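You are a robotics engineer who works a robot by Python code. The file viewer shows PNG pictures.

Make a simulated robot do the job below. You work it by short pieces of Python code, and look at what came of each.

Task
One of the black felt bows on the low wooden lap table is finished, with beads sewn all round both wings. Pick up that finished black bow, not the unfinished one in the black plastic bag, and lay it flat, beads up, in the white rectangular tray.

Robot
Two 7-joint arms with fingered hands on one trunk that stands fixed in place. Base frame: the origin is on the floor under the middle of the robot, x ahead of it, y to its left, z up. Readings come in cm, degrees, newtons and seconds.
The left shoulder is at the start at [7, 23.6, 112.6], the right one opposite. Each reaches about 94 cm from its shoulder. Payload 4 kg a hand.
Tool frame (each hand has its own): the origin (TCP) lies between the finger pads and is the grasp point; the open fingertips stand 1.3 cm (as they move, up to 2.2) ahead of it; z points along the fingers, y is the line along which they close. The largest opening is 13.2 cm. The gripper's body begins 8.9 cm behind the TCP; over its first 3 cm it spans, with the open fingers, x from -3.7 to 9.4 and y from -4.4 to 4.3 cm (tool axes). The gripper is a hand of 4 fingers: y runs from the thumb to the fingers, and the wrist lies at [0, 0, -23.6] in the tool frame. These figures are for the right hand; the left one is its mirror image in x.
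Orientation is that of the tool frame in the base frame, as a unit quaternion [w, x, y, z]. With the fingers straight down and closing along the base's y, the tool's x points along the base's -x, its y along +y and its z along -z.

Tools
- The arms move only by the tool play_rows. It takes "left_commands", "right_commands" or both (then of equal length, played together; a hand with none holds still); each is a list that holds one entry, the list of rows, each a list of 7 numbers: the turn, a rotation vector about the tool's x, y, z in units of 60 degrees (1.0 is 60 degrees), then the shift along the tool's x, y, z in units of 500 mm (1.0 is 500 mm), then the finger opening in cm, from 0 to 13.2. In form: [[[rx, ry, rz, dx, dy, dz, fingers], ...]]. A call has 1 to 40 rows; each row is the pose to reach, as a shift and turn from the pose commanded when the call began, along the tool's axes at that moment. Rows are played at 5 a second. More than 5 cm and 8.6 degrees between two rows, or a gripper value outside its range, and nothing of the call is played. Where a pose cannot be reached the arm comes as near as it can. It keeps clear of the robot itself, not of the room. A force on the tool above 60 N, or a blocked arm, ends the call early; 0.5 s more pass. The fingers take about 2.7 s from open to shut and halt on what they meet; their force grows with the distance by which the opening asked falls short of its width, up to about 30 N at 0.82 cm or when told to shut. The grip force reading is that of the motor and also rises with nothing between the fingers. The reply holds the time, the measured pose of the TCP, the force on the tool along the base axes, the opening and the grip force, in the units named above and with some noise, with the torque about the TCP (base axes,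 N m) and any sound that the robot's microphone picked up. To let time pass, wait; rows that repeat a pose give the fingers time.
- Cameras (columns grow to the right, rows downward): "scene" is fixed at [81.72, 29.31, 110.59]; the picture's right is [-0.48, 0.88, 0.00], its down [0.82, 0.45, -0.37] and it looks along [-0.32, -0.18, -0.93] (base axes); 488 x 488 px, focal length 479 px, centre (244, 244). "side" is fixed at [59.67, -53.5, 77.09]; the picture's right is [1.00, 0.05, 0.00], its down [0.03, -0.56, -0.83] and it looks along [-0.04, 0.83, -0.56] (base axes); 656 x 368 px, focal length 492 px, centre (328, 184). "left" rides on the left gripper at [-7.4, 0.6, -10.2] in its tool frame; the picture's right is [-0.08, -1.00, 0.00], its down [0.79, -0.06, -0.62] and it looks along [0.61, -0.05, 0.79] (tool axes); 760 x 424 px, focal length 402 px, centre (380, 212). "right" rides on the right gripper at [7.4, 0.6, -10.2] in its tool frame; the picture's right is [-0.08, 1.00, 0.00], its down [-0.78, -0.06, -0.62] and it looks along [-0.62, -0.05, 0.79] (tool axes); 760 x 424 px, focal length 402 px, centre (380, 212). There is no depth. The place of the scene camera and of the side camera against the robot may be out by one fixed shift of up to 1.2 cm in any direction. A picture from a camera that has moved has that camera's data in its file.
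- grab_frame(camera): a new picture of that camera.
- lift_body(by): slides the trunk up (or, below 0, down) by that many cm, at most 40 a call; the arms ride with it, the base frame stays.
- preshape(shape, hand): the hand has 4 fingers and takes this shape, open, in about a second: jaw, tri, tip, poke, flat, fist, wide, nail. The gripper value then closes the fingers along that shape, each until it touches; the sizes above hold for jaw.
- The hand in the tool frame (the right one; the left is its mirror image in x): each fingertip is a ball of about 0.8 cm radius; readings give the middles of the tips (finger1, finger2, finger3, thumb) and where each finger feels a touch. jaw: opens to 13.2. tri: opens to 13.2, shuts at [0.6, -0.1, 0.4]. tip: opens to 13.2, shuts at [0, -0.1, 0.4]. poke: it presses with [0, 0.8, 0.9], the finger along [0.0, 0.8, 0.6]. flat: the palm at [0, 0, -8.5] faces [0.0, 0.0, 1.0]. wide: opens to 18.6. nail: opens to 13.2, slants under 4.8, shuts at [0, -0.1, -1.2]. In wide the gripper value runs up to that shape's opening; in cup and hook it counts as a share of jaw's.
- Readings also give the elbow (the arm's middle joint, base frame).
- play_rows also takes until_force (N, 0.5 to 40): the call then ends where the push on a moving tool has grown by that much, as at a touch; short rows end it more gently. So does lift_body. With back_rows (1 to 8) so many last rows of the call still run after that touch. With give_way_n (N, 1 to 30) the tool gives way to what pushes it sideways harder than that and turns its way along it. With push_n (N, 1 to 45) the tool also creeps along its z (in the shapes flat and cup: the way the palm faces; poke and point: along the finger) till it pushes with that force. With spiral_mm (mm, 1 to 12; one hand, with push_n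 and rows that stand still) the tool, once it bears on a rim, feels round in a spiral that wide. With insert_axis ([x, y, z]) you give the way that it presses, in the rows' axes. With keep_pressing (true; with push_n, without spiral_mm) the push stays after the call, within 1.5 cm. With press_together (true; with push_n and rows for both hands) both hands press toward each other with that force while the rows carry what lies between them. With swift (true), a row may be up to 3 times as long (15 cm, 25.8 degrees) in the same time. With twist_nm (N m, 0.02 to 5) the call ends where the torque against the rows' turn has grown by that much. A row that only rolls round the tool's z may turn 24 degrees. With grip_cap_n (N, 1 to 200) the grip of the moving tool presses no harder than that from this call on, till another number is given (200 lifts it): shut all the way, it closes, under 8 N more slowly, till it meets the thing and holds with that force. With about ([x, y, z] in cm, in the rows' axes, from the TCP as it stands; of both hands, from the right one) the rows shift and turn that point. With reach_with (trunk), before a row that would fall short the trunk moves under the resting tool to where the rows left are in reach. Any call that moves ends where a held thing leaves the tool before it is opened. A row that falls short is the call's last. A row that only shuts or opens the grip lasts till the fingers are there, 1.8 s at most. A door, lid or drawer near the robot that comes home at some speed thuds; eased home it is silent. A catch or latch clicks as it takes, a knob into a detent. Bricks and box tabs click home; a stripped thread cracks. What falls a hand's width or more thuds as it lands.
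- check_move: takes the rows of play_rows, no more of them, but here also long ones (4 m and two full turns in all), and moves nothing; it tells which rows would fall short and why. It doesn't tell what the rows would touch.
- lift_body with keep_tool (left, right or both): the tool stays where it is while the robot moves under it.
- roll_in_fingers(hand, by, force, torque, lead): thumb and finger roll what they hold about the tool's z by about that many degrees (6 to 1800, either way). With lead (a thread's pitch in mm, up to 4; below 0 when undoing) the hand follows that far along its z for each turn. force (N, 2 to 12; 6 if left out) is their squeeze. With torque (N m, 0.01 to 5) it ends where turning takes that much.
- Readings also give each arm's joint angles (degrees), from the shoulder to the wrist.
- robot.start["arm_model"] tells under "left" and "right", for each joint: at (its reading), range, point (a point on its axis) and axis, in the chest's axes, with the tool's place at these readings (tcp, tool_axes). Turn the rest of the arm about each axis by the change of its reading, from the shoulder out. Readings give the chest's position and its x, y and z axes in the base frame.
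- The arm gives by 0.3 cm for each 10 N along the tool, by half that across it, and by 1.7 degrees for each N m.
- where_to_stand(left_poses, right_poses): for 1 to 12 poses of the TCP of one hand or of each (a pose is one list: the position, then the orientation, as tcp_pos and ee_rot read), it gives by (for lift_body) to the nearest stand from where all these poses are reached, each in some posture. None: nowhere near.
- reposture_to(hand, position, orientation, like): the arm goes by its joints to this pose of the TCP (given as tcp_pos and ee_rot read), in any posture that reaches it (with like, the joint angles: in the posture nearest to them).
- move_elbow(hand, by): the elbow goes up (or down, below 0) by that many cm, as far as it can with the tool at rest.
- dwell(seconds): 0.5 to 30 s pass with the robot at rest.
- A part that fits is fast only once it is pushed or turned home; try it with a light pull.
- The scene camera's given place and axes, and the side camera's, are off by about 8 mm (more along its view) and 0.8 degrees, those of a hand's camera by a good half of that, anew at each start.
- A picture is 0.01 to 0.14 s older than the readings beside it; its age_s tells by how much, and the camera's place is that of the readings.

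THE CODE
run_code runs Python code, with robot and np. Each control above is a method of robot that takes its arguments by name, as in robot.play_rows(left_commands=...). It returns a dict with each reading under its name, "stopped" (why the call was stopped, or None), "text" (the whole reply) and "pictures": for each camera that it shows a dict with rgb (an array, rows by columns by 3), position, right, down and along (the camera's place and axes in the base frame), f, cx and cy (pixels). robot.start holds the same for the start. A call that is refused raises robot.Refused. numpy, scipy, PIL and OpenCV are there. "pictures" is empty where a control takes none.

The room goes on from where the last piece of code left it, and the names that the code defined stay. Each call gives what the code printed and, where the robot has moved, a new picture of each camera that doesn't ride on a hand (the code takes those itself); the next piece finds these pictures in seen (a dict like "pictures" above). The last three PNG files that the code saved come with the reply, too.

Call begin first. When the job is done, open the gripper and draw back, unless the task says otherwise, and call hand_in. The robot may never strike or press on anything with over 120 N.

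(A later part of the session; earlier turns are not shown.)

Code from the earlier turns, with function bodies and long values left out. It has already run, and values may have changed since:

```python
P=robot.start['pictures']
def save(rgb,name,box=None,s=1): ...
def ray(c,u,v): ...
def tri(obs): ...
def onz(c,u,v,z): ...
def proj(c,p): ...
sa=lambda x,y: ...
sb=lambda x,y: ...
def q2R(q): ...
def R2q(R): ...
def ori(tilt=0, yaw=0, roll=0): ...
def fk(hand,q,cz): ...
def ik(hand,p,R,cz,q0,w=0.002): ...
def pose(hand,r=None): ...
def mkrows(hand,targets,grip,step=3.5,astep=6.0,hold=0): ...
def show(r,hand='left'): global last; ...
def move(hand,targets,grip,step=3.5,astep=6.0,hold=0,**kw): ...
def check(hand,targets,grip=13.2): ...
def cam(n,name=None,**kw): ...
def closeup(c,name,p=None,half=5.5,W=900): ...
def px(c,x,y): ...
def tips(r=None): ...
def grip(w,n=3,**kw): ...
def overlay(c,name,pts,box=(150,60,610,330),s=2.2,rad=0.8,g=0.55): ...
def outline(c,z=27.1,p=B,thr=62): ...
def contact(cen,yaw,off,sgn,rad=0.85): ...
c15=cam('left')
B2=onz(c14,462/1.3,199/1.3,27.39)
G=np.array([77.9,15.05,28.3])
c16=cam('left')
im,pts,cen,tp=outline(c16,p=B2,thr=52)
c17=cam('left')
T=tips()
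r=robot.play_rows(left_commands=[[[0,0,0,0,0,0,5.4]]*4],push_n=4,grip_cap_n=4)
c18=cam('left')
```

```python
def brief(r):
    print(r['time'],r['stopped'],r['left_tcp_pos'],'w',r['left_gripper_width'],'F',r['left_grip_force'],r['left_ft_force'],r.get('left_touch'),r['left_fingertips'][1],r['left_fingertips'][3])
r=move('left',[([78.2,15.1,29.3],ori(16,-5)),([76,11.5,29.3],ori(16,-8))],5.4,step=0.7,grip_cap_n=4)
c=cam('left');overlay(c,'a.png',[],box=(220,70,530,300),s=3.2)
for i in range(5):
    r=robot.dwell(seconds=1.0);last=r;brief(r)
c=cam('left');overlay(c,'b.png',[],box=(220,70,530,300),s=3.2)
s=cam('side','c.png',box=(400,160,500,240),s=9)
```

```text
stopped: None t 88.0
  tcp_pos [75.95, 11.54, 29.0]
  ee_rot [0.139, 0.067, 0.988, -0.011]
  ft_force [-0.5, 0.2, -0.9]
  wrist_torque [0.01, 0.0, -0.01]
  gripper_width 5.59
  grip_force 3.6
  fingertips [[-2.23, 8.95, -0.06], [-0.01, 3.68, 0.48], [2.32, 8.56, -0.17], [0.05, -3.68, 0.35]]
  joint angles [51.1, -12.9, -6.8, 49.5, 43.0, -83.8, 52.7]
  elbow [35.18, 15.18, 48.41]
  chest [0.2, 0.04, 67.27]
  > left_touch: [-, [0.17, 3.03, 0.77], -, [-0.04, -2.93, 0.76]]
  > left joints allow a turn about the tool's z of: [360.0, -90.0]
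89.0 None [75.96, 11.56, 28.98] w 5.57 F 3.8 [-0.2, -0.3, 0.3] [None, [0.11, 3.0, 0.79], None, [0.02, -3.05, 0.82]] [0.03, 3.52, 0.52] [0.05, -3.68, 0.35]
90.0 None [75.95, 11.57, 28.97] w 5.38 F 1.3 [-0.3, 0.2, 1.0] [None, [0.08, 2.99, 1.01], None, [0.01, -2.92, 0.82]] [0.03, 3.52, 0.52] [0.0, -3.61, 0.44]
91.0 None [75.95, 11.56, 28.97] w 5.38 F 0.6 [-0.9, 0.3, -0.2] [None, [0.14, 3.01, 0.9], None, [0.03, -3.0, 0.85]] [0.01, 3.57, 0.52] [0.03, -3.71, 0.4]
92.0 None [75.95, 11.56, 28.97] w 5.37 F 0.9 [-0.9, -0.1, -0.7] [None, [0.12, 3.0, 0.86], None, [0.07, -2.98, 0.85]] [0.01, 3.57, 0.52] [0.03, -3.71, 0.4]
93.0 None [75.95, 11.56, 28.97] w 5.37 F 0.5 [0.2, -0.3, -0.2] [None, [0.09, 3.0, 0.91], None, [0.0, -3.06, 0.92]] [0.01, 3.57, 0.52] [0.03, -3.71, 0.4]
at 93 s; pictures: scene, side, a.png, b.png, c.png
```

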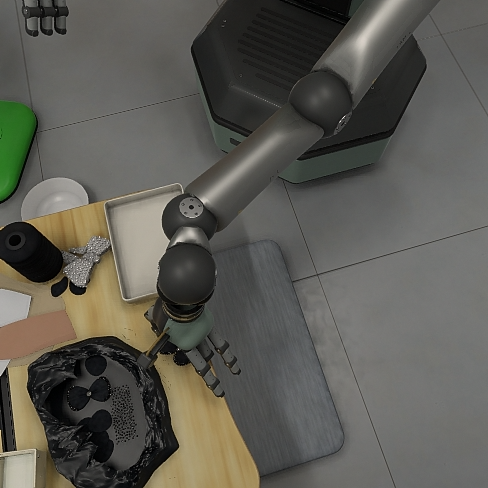

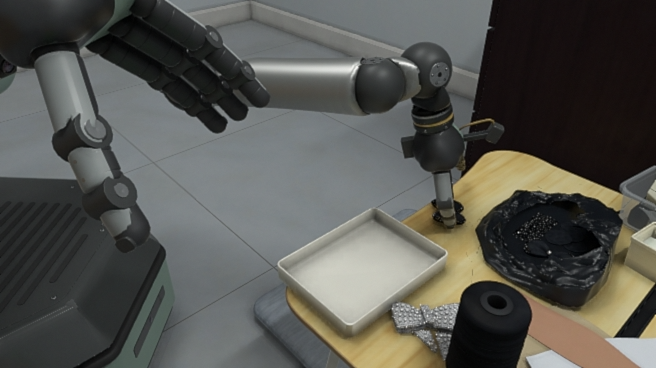

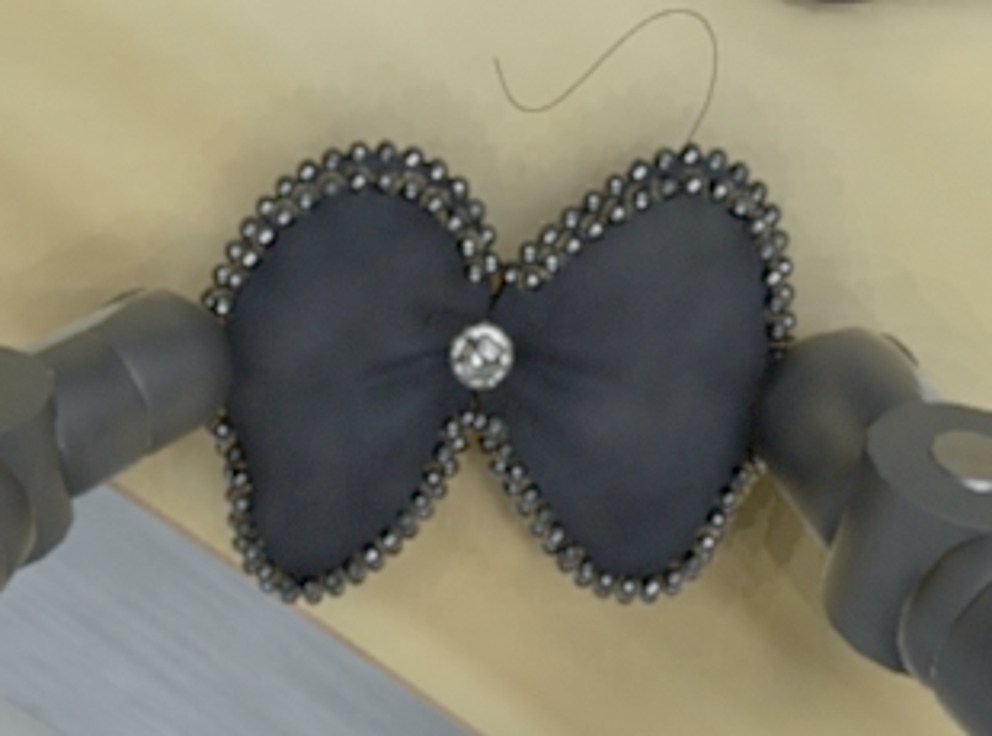

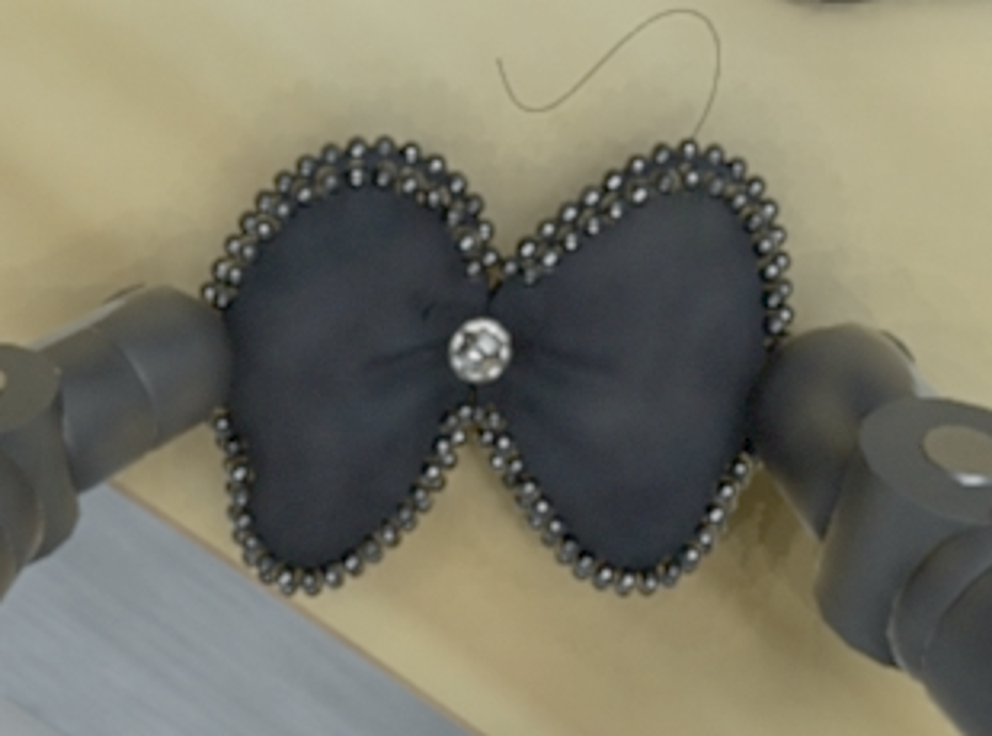

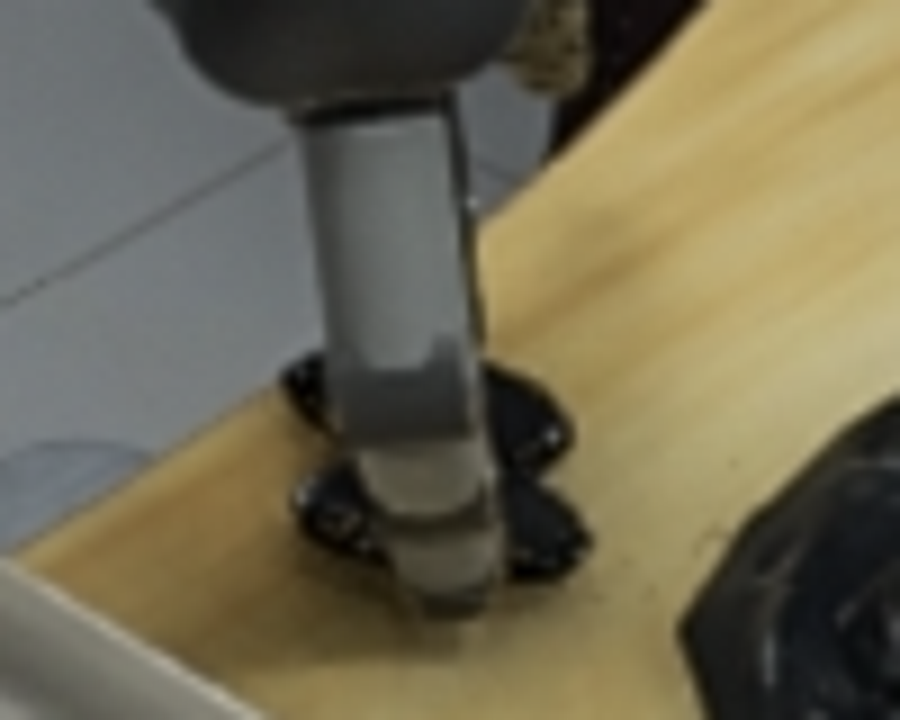

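```python
r=move('left',[([75.5,11.0,29.7],ori(16,-8))],5.4,step=0.3,grip_cap_n=4)
for i in range(6):
    r=robot.dwell(seconds=1.0);last=r;brief(r)
    if r.get('left_touch') is None: break
c=cam('left');overlay(c,'b.png',[],box=(220,70,530,300),s=3.2)
s=cam('side','c.png',box=(400,160,500,240),s=9)
```

```text
stopped: None t 94.2
  tcp_pos [75.48, 10.93, 29.78]
  ee_rot [0.136, 0.07, 0.988, -0.007]
  ft_force [-0.1, 0.5, -0.4]
  wrist_torque [0.02, 0.02, 0.02]
  gripper_width 5.37
  grip_force 0.2
  fingertips [[-2.25, 10.08, -1.1], [0.01, 3.57, 0.52], [2.31, 9.98, -0.9], [0.03, -3.71, 0.4]]
  joint angles [51.0, -12.7, -9.2, 50.7, 44.5, -85.8, 52.5]
  elbow [35.19, 15.46, 48.57]
  chest [0.2, 0.04, 67.27]
  > left_touch: [-, [0.06, 3.11, 0.86], -, [0.02, -2.96, 0.91]]
  > left joints allow a turn about the tool's z of: [360.0, -80.0]
95.2 None [75.48, 10.9, 29.77] w 5.37 F 0.9 [-1.0, 0.8, -0.2] [None, [0.01, 3.03, 0.89], None, [-0.07, -3.01, 0.86]] [0.01, 3.57, 0.52] [0.03, -3.71, 0.4]
96.2 None [75.48, 10.91, 29.77] w 5.37 F 0.2 [0.1, -1.0, -0.9] [None, [0.11, 3.14, 0.88], None, [0.03, -2.99, 0.75]] [0.01, 3.57, 0.52] [0.03, -3.71, 0.4]
97.2 None [75.48, 10.91, 29.77] w 5.37 F 0.1 [-0.3, 0.1, 0.4] [None, [0.11, 3.13, 0.95], None, [-0.01, -2.97, 0.8]] [0.01, 3.57, 0.52] [0.03, -3.71, 0.4]
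98.2 None [75.48, 10.91, 29.77] w 5.37 F 0.9 [-0.3, 0.8, -0.6] [None, [0.06, 3.1, 0.88], None, [0.01, -3.09, 0.85]] [0.01, 3.57, 0.52] [0.03, -3.71, 0.4]
99.2 None [75.48, 10.91, 29.77] w 5.37 F 0.7 [0.4, 1.3, -0.5] [None, [0.1, 3.13, 0.91], None, [-0.05, -3.11, 0.83]] [0.01, 3.57, 0.52] [0.03, -3.71, 0.4]
100.2 None [75.48, 10.91, 29.77] w 5.37 F 0.2 [-0.8, -0.1, -0.5] [None, [0.14, 3.1, 0.91], None, [-0.05, -3.16, 0.74]] [0.01, 3.57, 0.52] [0.03, -3.71, 0.4]
at 100 s; pictures: scene, side, b.png, c.png
```

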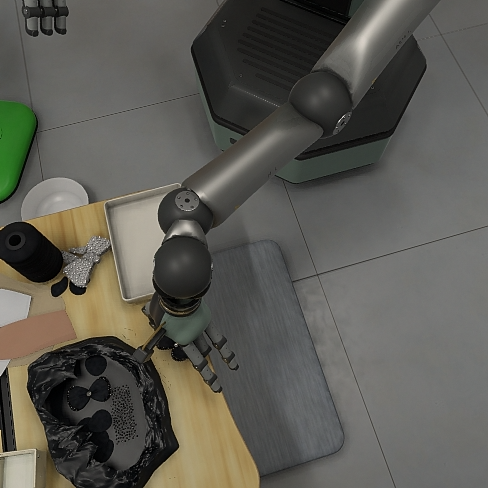

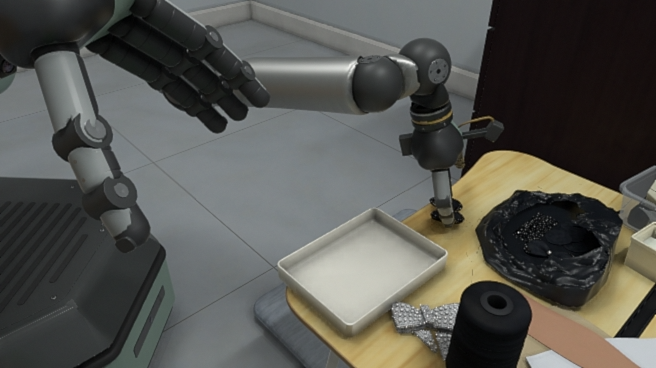

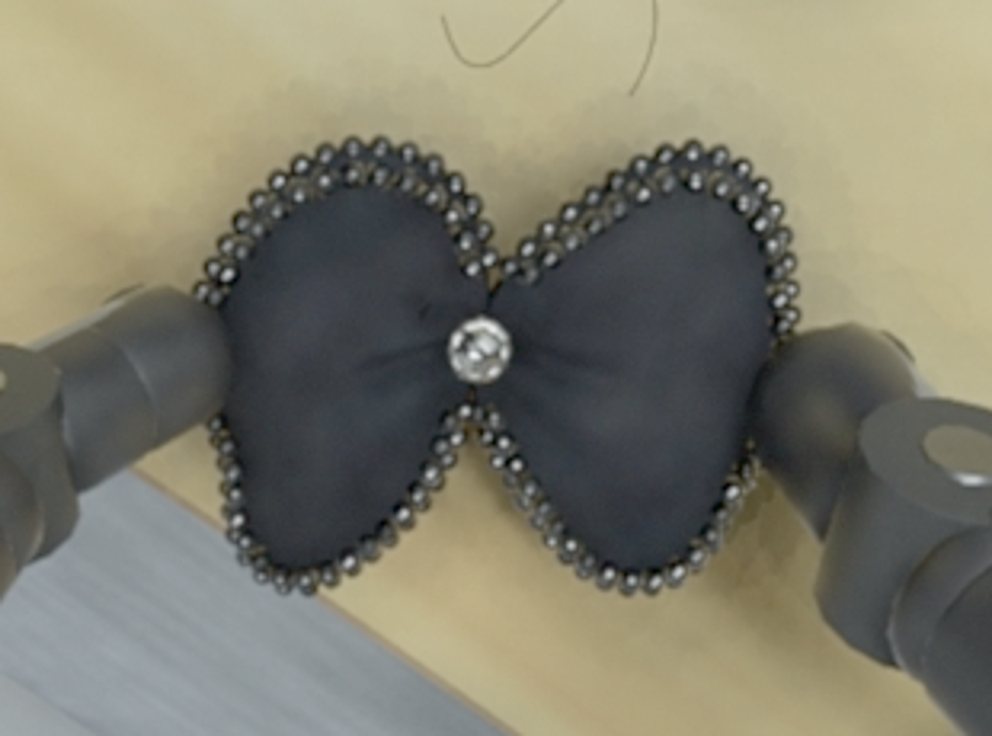

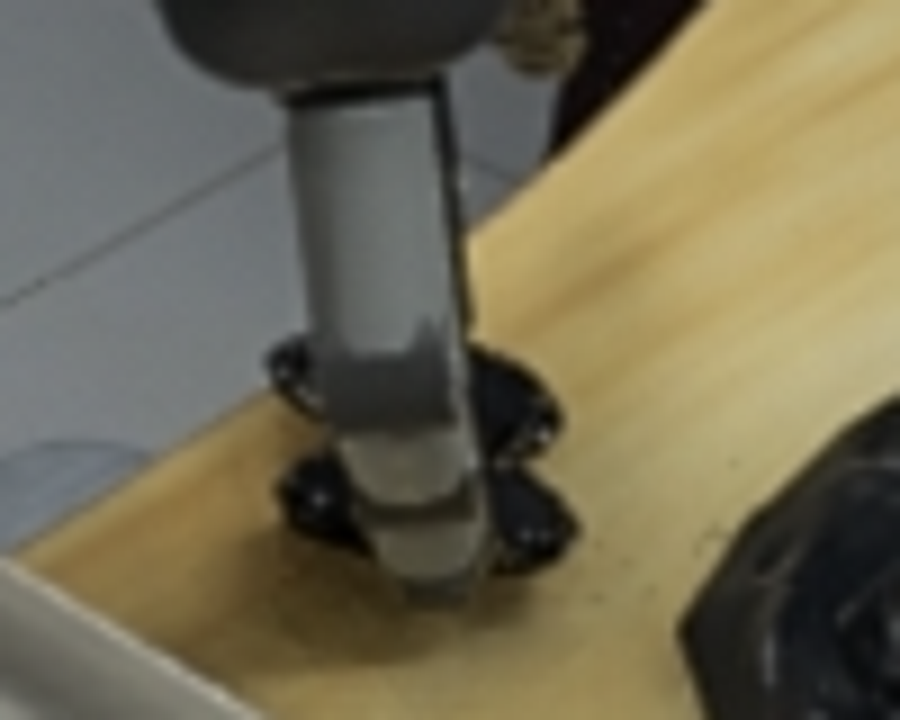

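```python
r=move('left',[([75.3,10.6,28.2],ori(16,-8))],5.4,step=0.2,until_force=2.5,grip_cap_n=4)
r=robot.play_rows(left_commands=[[[0,0,0,0,0,0,7.2]]*3]);show(r)
r=robot.dwell(seconds=2);last=r;brief(r)
c19=cam('left');T=tips();print(T)
overlay(c19,'a.png',[T[1],T[3]],box=(150,40,610,330))
s=cam('side','c.png',box=(400,160,500,240),s=9)
```

```text
stopped: stopped in row 9 (left hand): the force on the tool changed by as much as was asked; the commanded pose now lies on the row's line, as far along as the tool got t 102.7
  tcp_pos [75.28, 10.67, 28.64]
  ee_rot [0.139, 0.07, 0.988, -0.011]
  ft_force [0.8, 0.0, -0.8]
  wrist_torque [0.0, -0.01, 0.01]
  gripper_width 5.45
  grip_force 1.5
  fingertips [[-2.32, 9.93, -1.07], [-0.04, 3.64, 0.5], [2.34, 9.91, -0.84], [0.03, -3.53, 0.34]]
  joint angles [50.1, -13.4, -7.6, 50.2, 43.6, -83.7, 52.5]
  elbow [34.82, 14.95, 47.77]
  chest [0.2, 0.04, 67.27]
  > left_touch: [-, [0.12, 3.18, 0.83], -, [-0.04, -3.09, 0.79]]
  > left joints allow a turn about the tool's z of: [360.0, -60.0]
  > stopped in row 9 (left hand): the force on the tool changed by as much as was asked; the commanded pose now lies on the row's line, as far along as the tool got
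stopped: None t 104.5
  tcp_pos [75.31, 10.84, 28.42]
  ee_rot [0.139, 0.07, 0.988, -0.011]
  ft_force [-0.4, 0.1, 0.3]
  wrist_torque [0.02, 0.02, 0.0]
  gripper_width 7.15
  grip_force 0.0
  fingertips [[-2.34, 10.32, -1.2], [0.02, 4.42, 0.53], [2.41, 10.32, -1.17], [-0.05, -4.51, 0.44]]
  joint angles [49.9, -13.3, -7.7, 50.6, 43.8, -83.9, 52.4]
  elbow [34.93, 15.34, 47.76]
  chest [0.2, 0.04, 67.27]
  > left joints allow a turn about the tool's z of: [360.0, -60.0]
106.5 None [75.31, 10.84, 28.42] w 7.15 F 0.1 [-0.8, -0.2, -0.4] None [0.02, 4.42, 0.53] [-0.05, -4.51, 0.44]
[[78.67 20.79 30.2 ]
 [76.06 15.2  27.9 ]
 [74.16 21.43 28.86]
 [74.84  6.35 28.02]]
at 107 s; pictures: scene, side, a.png, c.png
```

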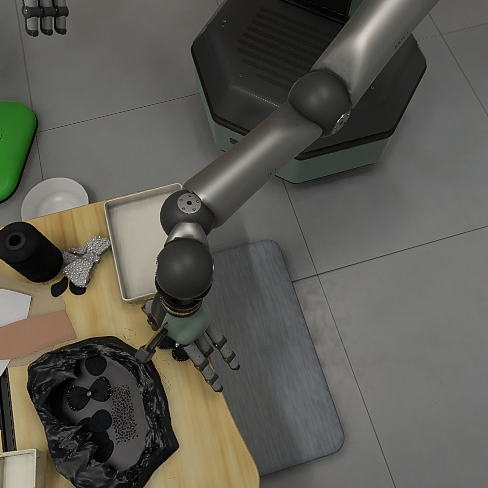

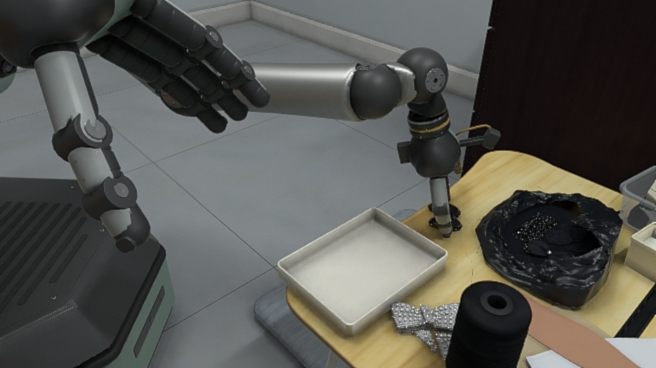

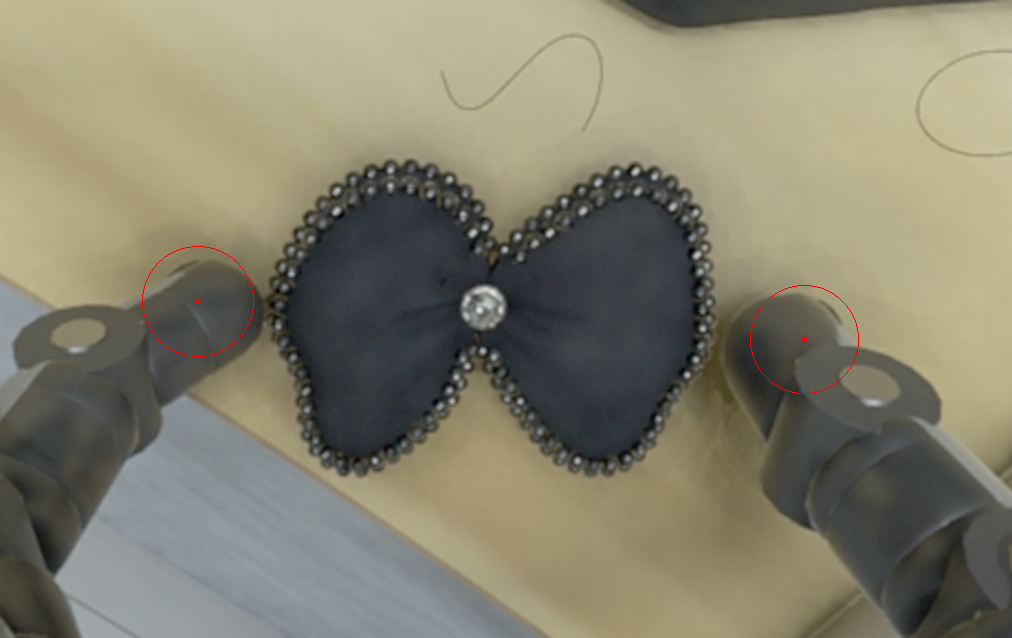

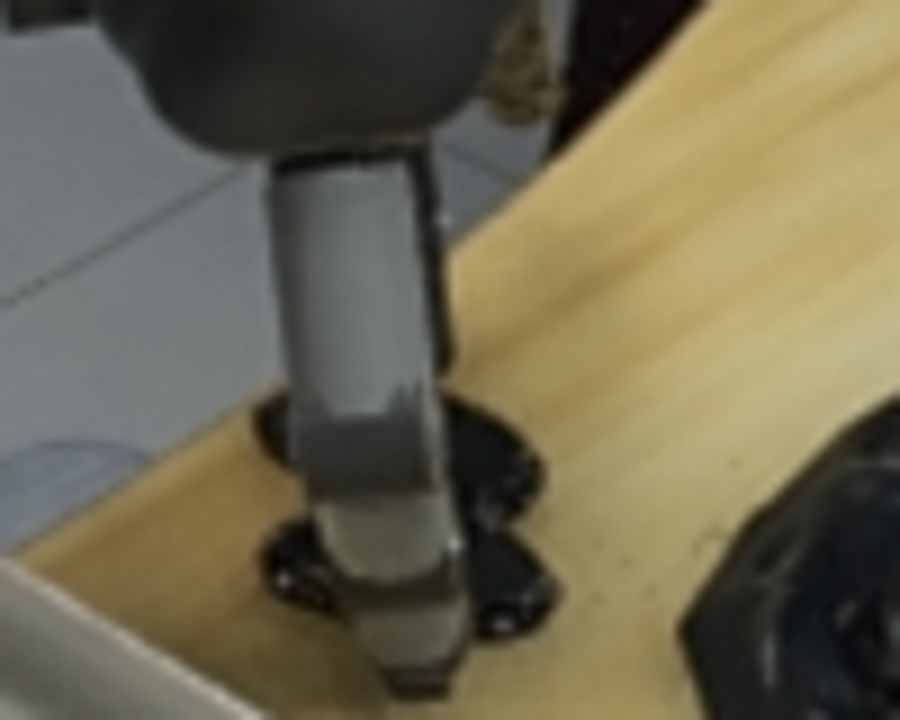

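```python
W=5.6
r=robot.play_rows(left_commands=[[[0,0,0,0,0,0,7.2]]*3],push_n=1.5);last=r;brief(r)
r=robot.play_rows(left_commands=[[[0,0,0,0,0,0,W]]*3],grip_cap_n=3);last=r;brief(r)
if r['stopped']: 
    r=robot.play_rows(left_commands=[[[0,0,0,0,0,0,W]]*3],grip_cap_n=3);last=r;brief(r)
p,R=pose('left')
r=robot.play_rows(left_commands=[mkrows('left',[(p+[0,0,1.2],R)],W,step=0.4)],grip_cap_n=3);last=r;brief(r)
def held(r):
    t=r.get('left_touch');return t is not None and t[1] is not None and t[3] is not None and r['stopped'] is None
c=cam('left');overlay(c,'a.png',[],box=(220,70,530,300),s=3.2)
if held(r):
    rows=mkrows('left',[([74.8,10,32.5],ori(16,-8))],W,step=1.1)
    n=len(rows)
    rows=mkrows('left',[([75.1,10.5,31],ori(16,-8)),([74.6,9.8,32.4],ori(16,-8)),([73.6,8.6,32.6],ori(16,-9)),([62.4,-4.2,32.6],ori(16,-18)),([61.4,-5.4,32.3],ori(16,-18))],W,step=2.0)
    r=robot.play_rows(left_commands=[rows],grip_cap_n=3);last=r;brief(r)
    c20=cam('left');overlay(c20,'b.png',[],box=(0,0,760,424),s=1.3)
    s=cam('side','c.png',box=(250,100,470,350),s=3.5)
    print(tips())
```

```text
107.3 None [75.38, 10.69, 28.55] w 7.19 F 0.1 [-0.3, 0.3, 2.2] [None, [0.43, 4.55, 1.32], None, None] [0.02, 4.42, 0.53] [-0.05, -4.51, 0.44]
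109.0 None [75.39, 10.74, 28.56] w 5.91 F 3.2 [-0.4, 0.1, 2.1] [None, [0.31, 3.74, 1.21], None, [0.22, -3.61, 1.05]] [0.05, 3.94, 0.5] [-0.02, -3.78, 0.45]
110.1 None [75.28, 10.68, 29.52] w 5.71 F 2.9 [0.1, -0.4, 0.3] [None, [0.08, 3.23, 0.92], None, [-0.02, -3.15, 0.8]] [0.07, 3.65, 0.6] [-0.02, -3.78, 0.45]
113.1 None [61.31, -5.1, 32.4] w 5.6 F 1.4 [0.7, -0.7, 0.0] [None, [0.11, 3.08, 0.89], None, [-0.01, -3.09, 0.75]] [-0.05, 3.75, 0.54] [-0.04, -3.65, 0.39]
[[66.11  3.41 33.75]
 [62.64 -1.59 31.91]
 [61.97  4.7  32.42]
 [60.34 -8.62 32.02]]
at 113 s; pictures: scene, side, a.png, b.png, c.png
```

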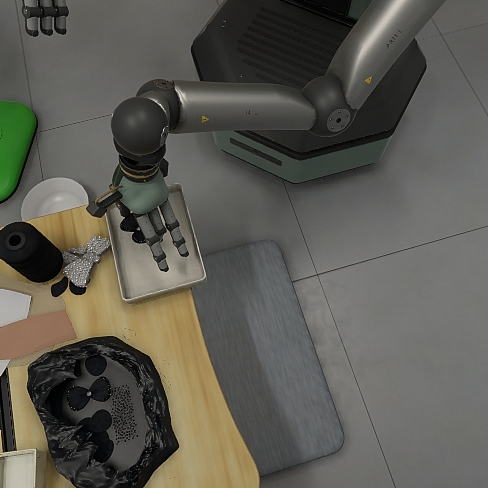

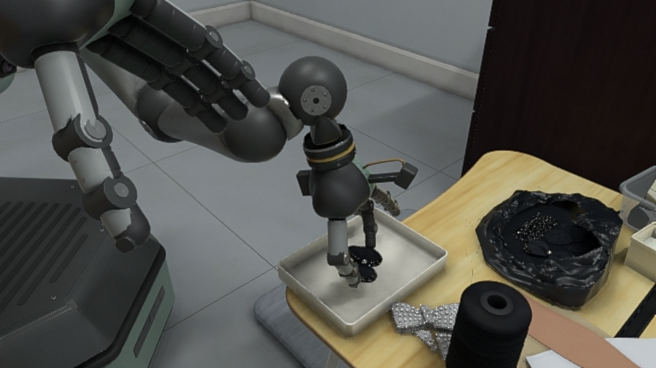

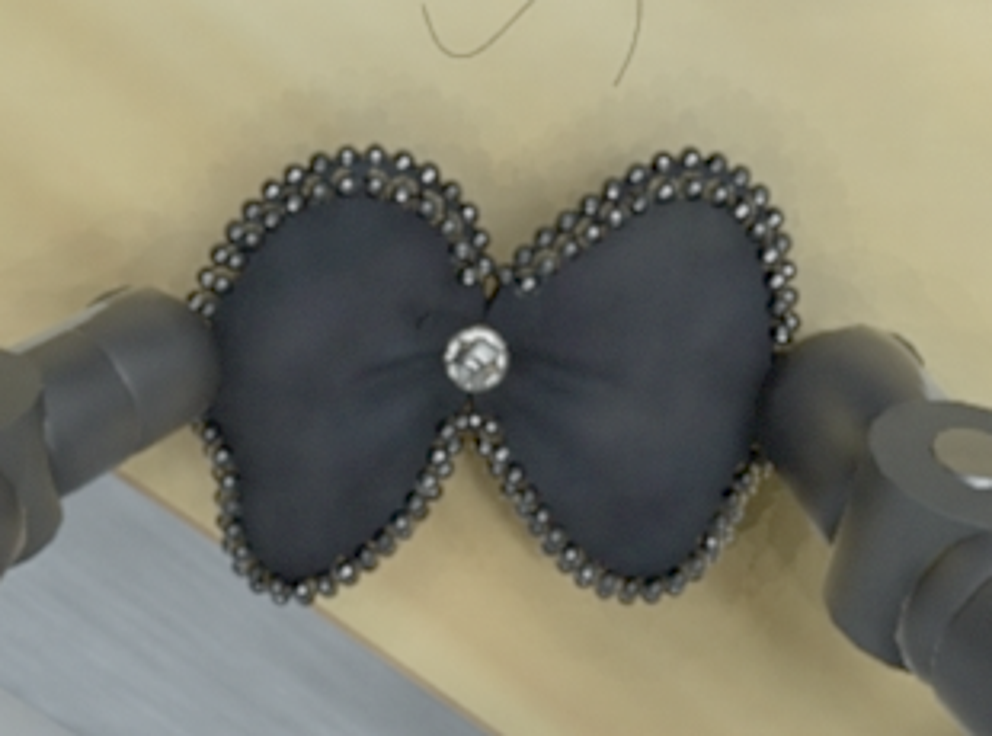

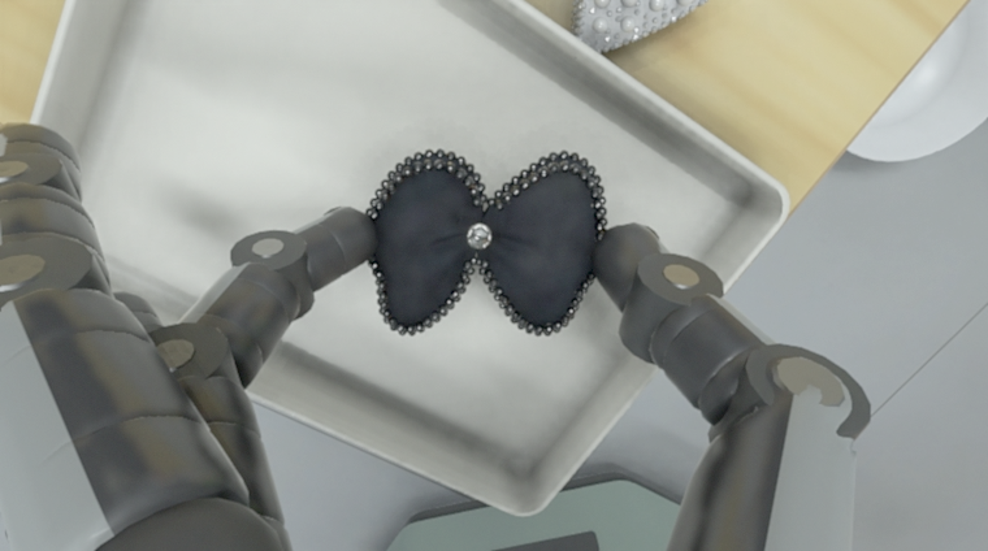

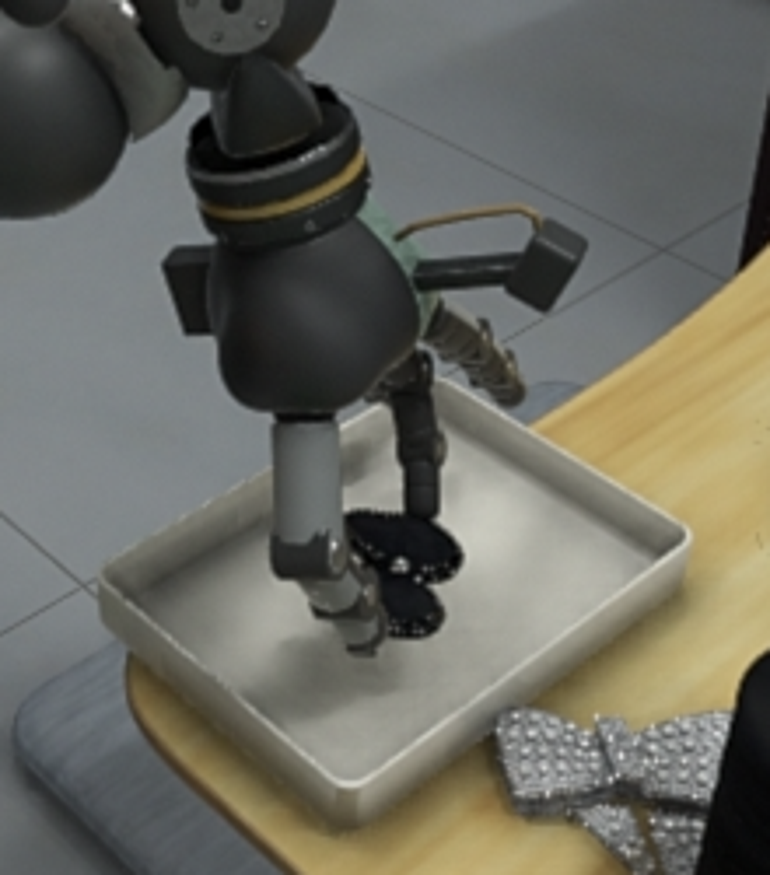

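```python
p,R=pose('left')
rows=mkrows('left',[([61.4,-4.9,29.6],R)],W,step=0.5)
r=robot.play_rows(left_commands=[rows],grip_cap_n=3,until_force=3);last=r;brief(r)
if r['stopped'] is None:
    rows=mkrows('left',[([61.4,-4.9,28.3],R)],W,step=0.18)
    r=robot.play_rows(left_commands=[rows],grip_cap_n=3,until_force=2);last=r;brief(r)
c21=cam('left');overlay(c21,'b.png',[],box=(0,0,760,424),s=1.3)
s=cam('side','c.png',box=(250,150,470,350),s=4)
print(tips())
```

```text
114.7 None [61.57, -5.13, 29.53] w 5.62 F 0.5 [0.1, 0.0, -0.5] [None, [0.01, 3.11, 0.92], None, [0.04, -2.99, 0.8]] [-0.05, 3.75, 0.54] [-0.04, -3.65, 0.39]
116.5 stopped in row 6 (left hand): the force on the tool changed by as much as was asked; the commanded pose now lies on the row's line, as far along as the tool got [61.52, -5.14, 29.0] w 5.6 F 0.7 [-1.1, 0.0, 0.8] [None, [0.1, 3.16, 1.07], None, [-0.03, -3.16, 0.79]] [-0.05, 3.75, 0.54] [-0.04, -3.65, 0.39]
[[66.39  3.47 30.3 ]
 [62.85 -1.63 28.51]
 [62.13  4.85 29.16]
 [60.55 -8.66 28.62]]
at 116 s; pictures: scene, side, b.png, c.png
```

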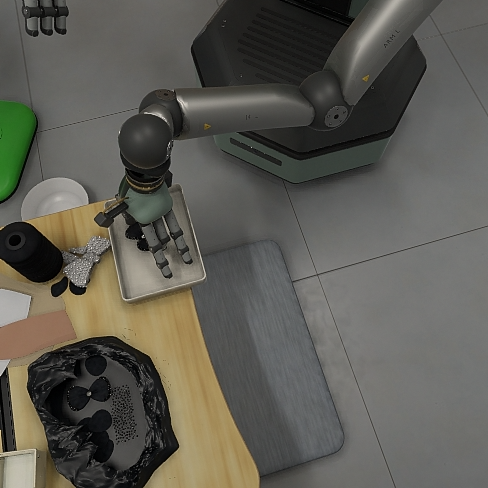

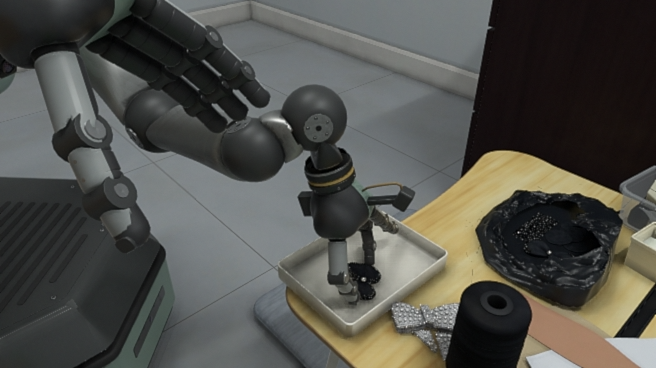

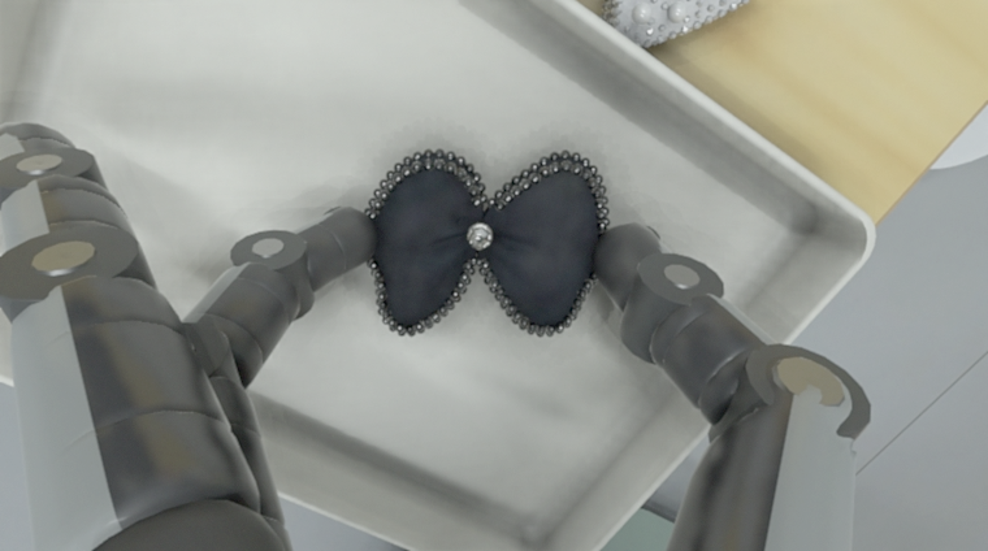

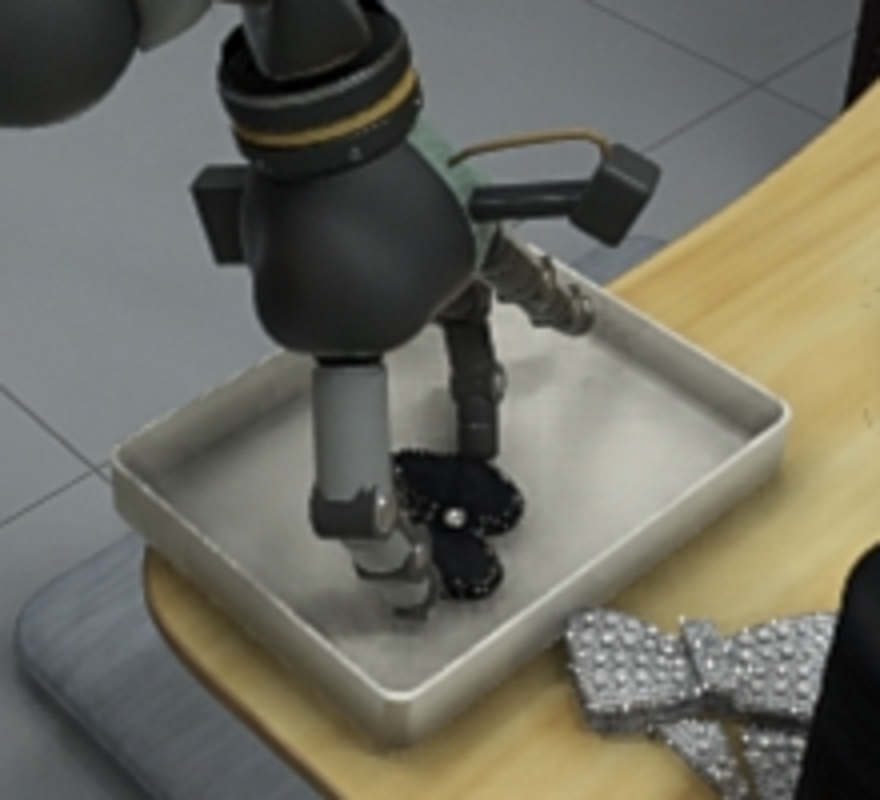

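```python
r=robot.play_rows(left_commands=[[[0,0,0,0,0,0,7.6]]*4]);last=r;brief(r)
c=cam('left');overlay(c,'a.png',[],box=(0,0,760,424),s=1.3)
p,R=pose('left')
if r.get('left_touch') is None or all(t is None for t in r['left_touch']):
    r=move('left',[(p+[0,0,2],R),(p+[0,0,8],ori(22,-18))],7.6,step=0.7,hold=1)
    c22=cam('left');overlay(c22,'b.png',[],box=(0,0,760,424),s=1.3)
    s=cam('side','c.png',box=(250,150,470,350),s=4)
```

```text
118.6 None [61.52, -5.15, 28.99] w 7.77 F 0.1 [0.1, 0.0, 0.6] None [0.04, 4.61, 0.62] [0.03, -4.75, 0.35]
stopped: None t 121.5
  tcp_pos [61.41, -5.15, 36.91]
  ee_rot [0.187, 0.158, 0.969, -0.028]
  ft_force [0.4, -0.9, -0.3]
  wrist_torque [0.0, 0.0, -0.01]
  gripper_width 7.77
  grip_force 0.0
  fingertips [[-2.37, 10.2, -1.21], [0.04, 4.61, 0.62], [2.3, 9.89, -0.92], [0.03, -4.75, 0.35]]
  joint angles [43.0, -5.9, -49.0, 86.5, 59.6, -110.0, 64.1]
  elbow [32.02, 17.62, 43.74]
  chest [0.18, 0.02, 67.27]
  > left joints allow a turn about the tool's z of: [150.0, -120.0]
at 122 s; pictures: scene, side, a.png, b.png, c.png
```

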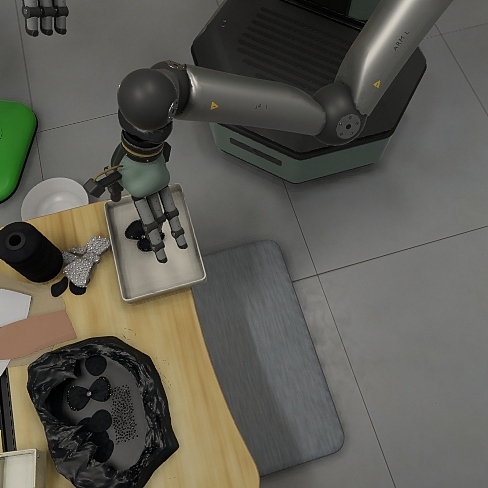

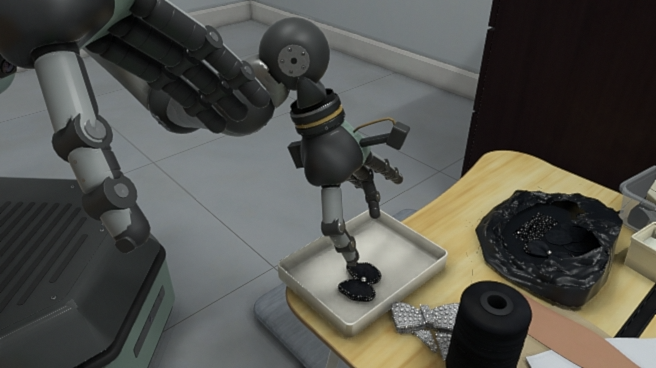

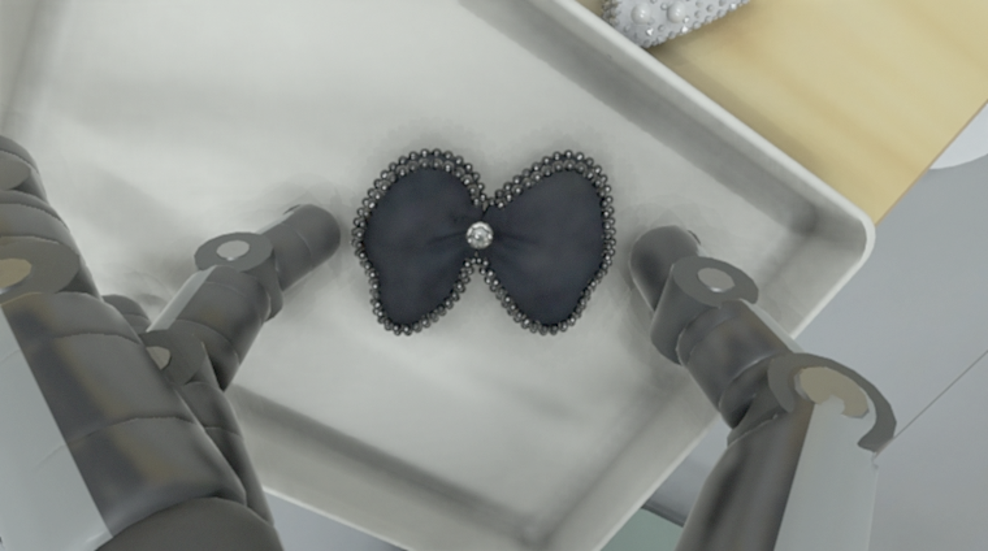

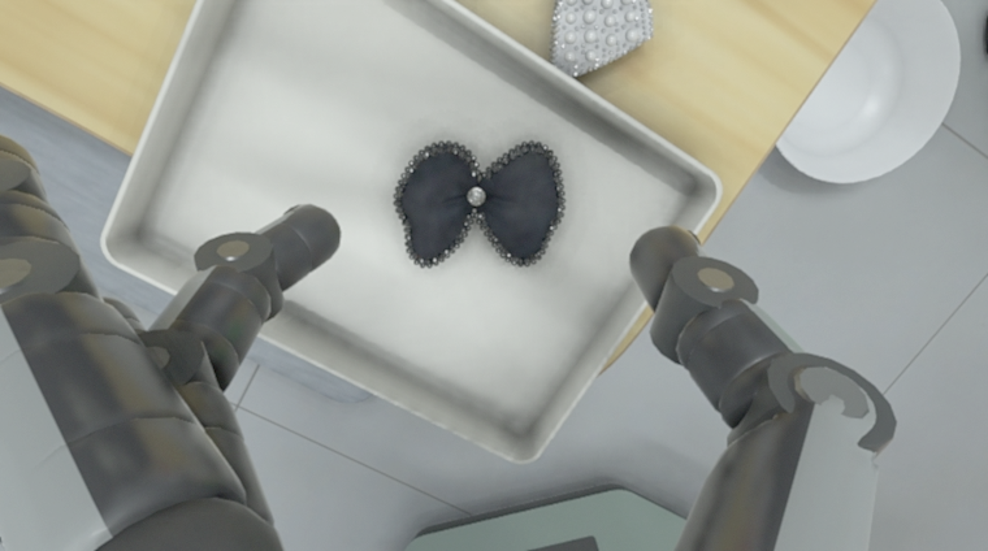

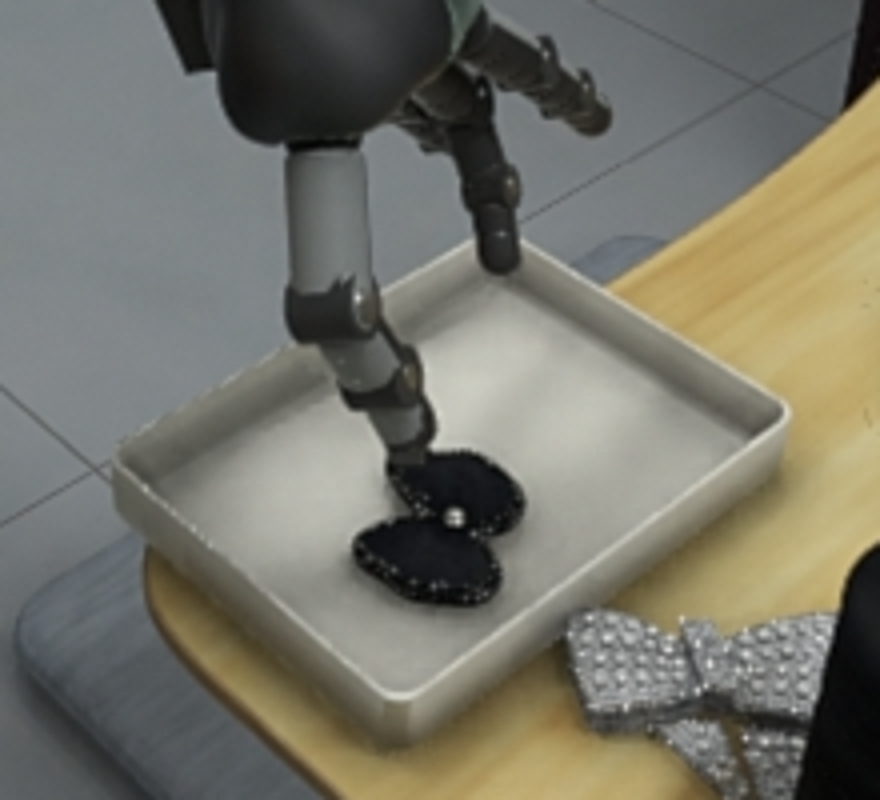

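```python
TT=[([62,2,46],ori(36,-12)),([60,27,54],ori(48,0))]
a=check('left',TT,13.2)
if 'every row' in a['text']:
    move('left',TT,13.2,step=2.5,astep=4,hold=2)
r=robot.dwell(seconds=2);show(r)
e1=cam('scene');e2=cam('side')
A=np.hstack([P['scene']['rgb'][160:,:300],e1['rgb'][160:,:300]]);save(A,'a.png',s=2)
Bc=np.vstack([P['side']['rgb'][130:,250:],e2['rgb'][130:,250:]]);save(Bc,'b.png',s=2)
```

```text
every row is in reach
left fingertips at the last pose, as now bent (base frame): [[60.6, 37.3, 56.4], [60.4, 31.7, 53.5], [57.8, 37.0, 52.8], [60.3, 22.3, 53.7]]
stopped: None t 125.3
  tcp_pos [59.91, 27.05, 54.0]
  ee_rot [0.405, 0.0, 0.914, 0.0]
  ft_force [0.3, 1.0, -0.2]
  wrist_torque [0.0, -0.02, 0.0]
  gripper_width 13.18
  grip_force 0.1
  fingertips [[-2.37, 10.2, -1.21], [-0.02, 7.37, 0.52], [2.3, 9.89, -0.92], [-0.01, -7.59, 0.43]]
  joint angles [38.0, 33.8, -28.7, 127.6, 66.5, -115.7, 63.1]
  elbow [27.42, 41.45, 45.36]
  chest [0.23, 0.09, 67.24]
  > left joints allow a turn about the tool's z of: [250.0, -110.0]
stopped: None t 127.3
  tcp_pos [59.91, 27.03, 53.97]
  ee_rot [0.405, 0.0, 0.914, 0.0]
  ft_force [0.1, -0.2, 0.0]
  wrist_torque [0.02, 0.01, 0.01]
  gripper_width 13.18
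  grip_force 0.1
  fingertips [[-2.37, 10.2, -1.21], [-0.02, 7.37, 0.52], [2.3, 9.89, -0.92], [-0.01, -7.59, 0.43]]
  joint angles [38.1, 33.8, -28.8, 127.6, 66.5, -115.7, 63.2]
  elbow [27.42, 41.45, 45.36]
  chest [0.23, 0.09, 67.24]
at 127 s; pictures: scene, side, a.png, b.png
```

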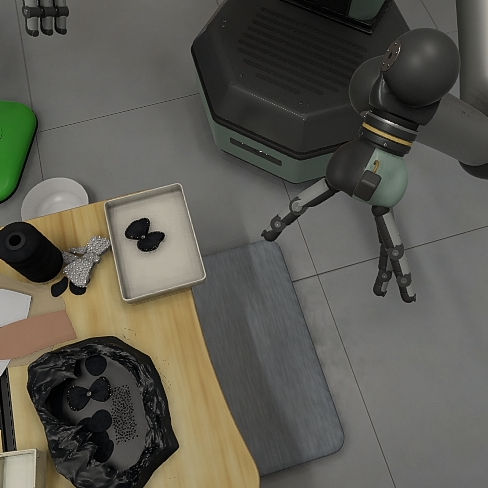

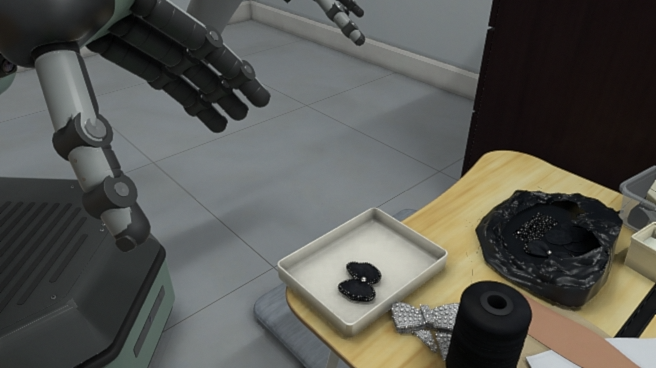

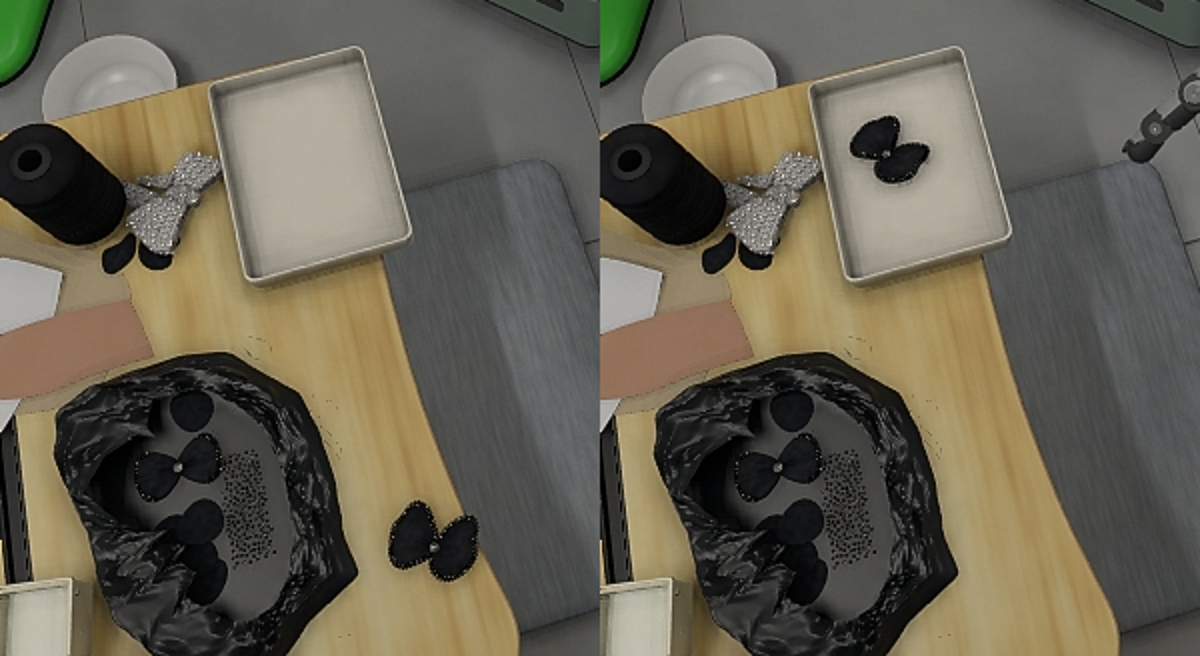

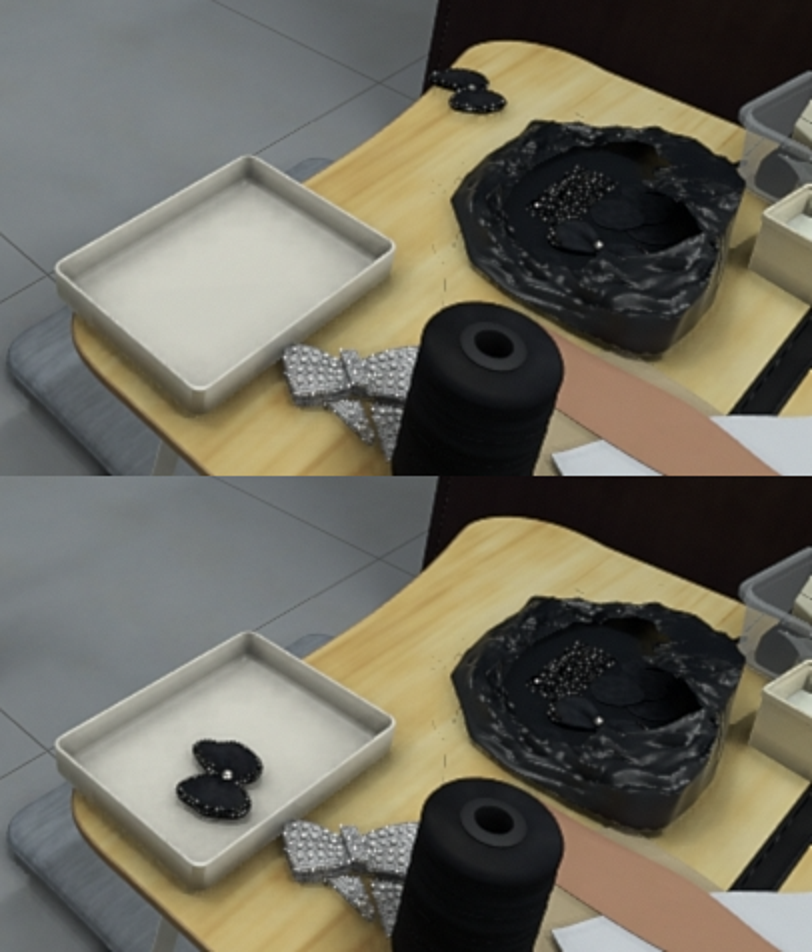

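Request:
hand_in()

```text
Handed in.
```

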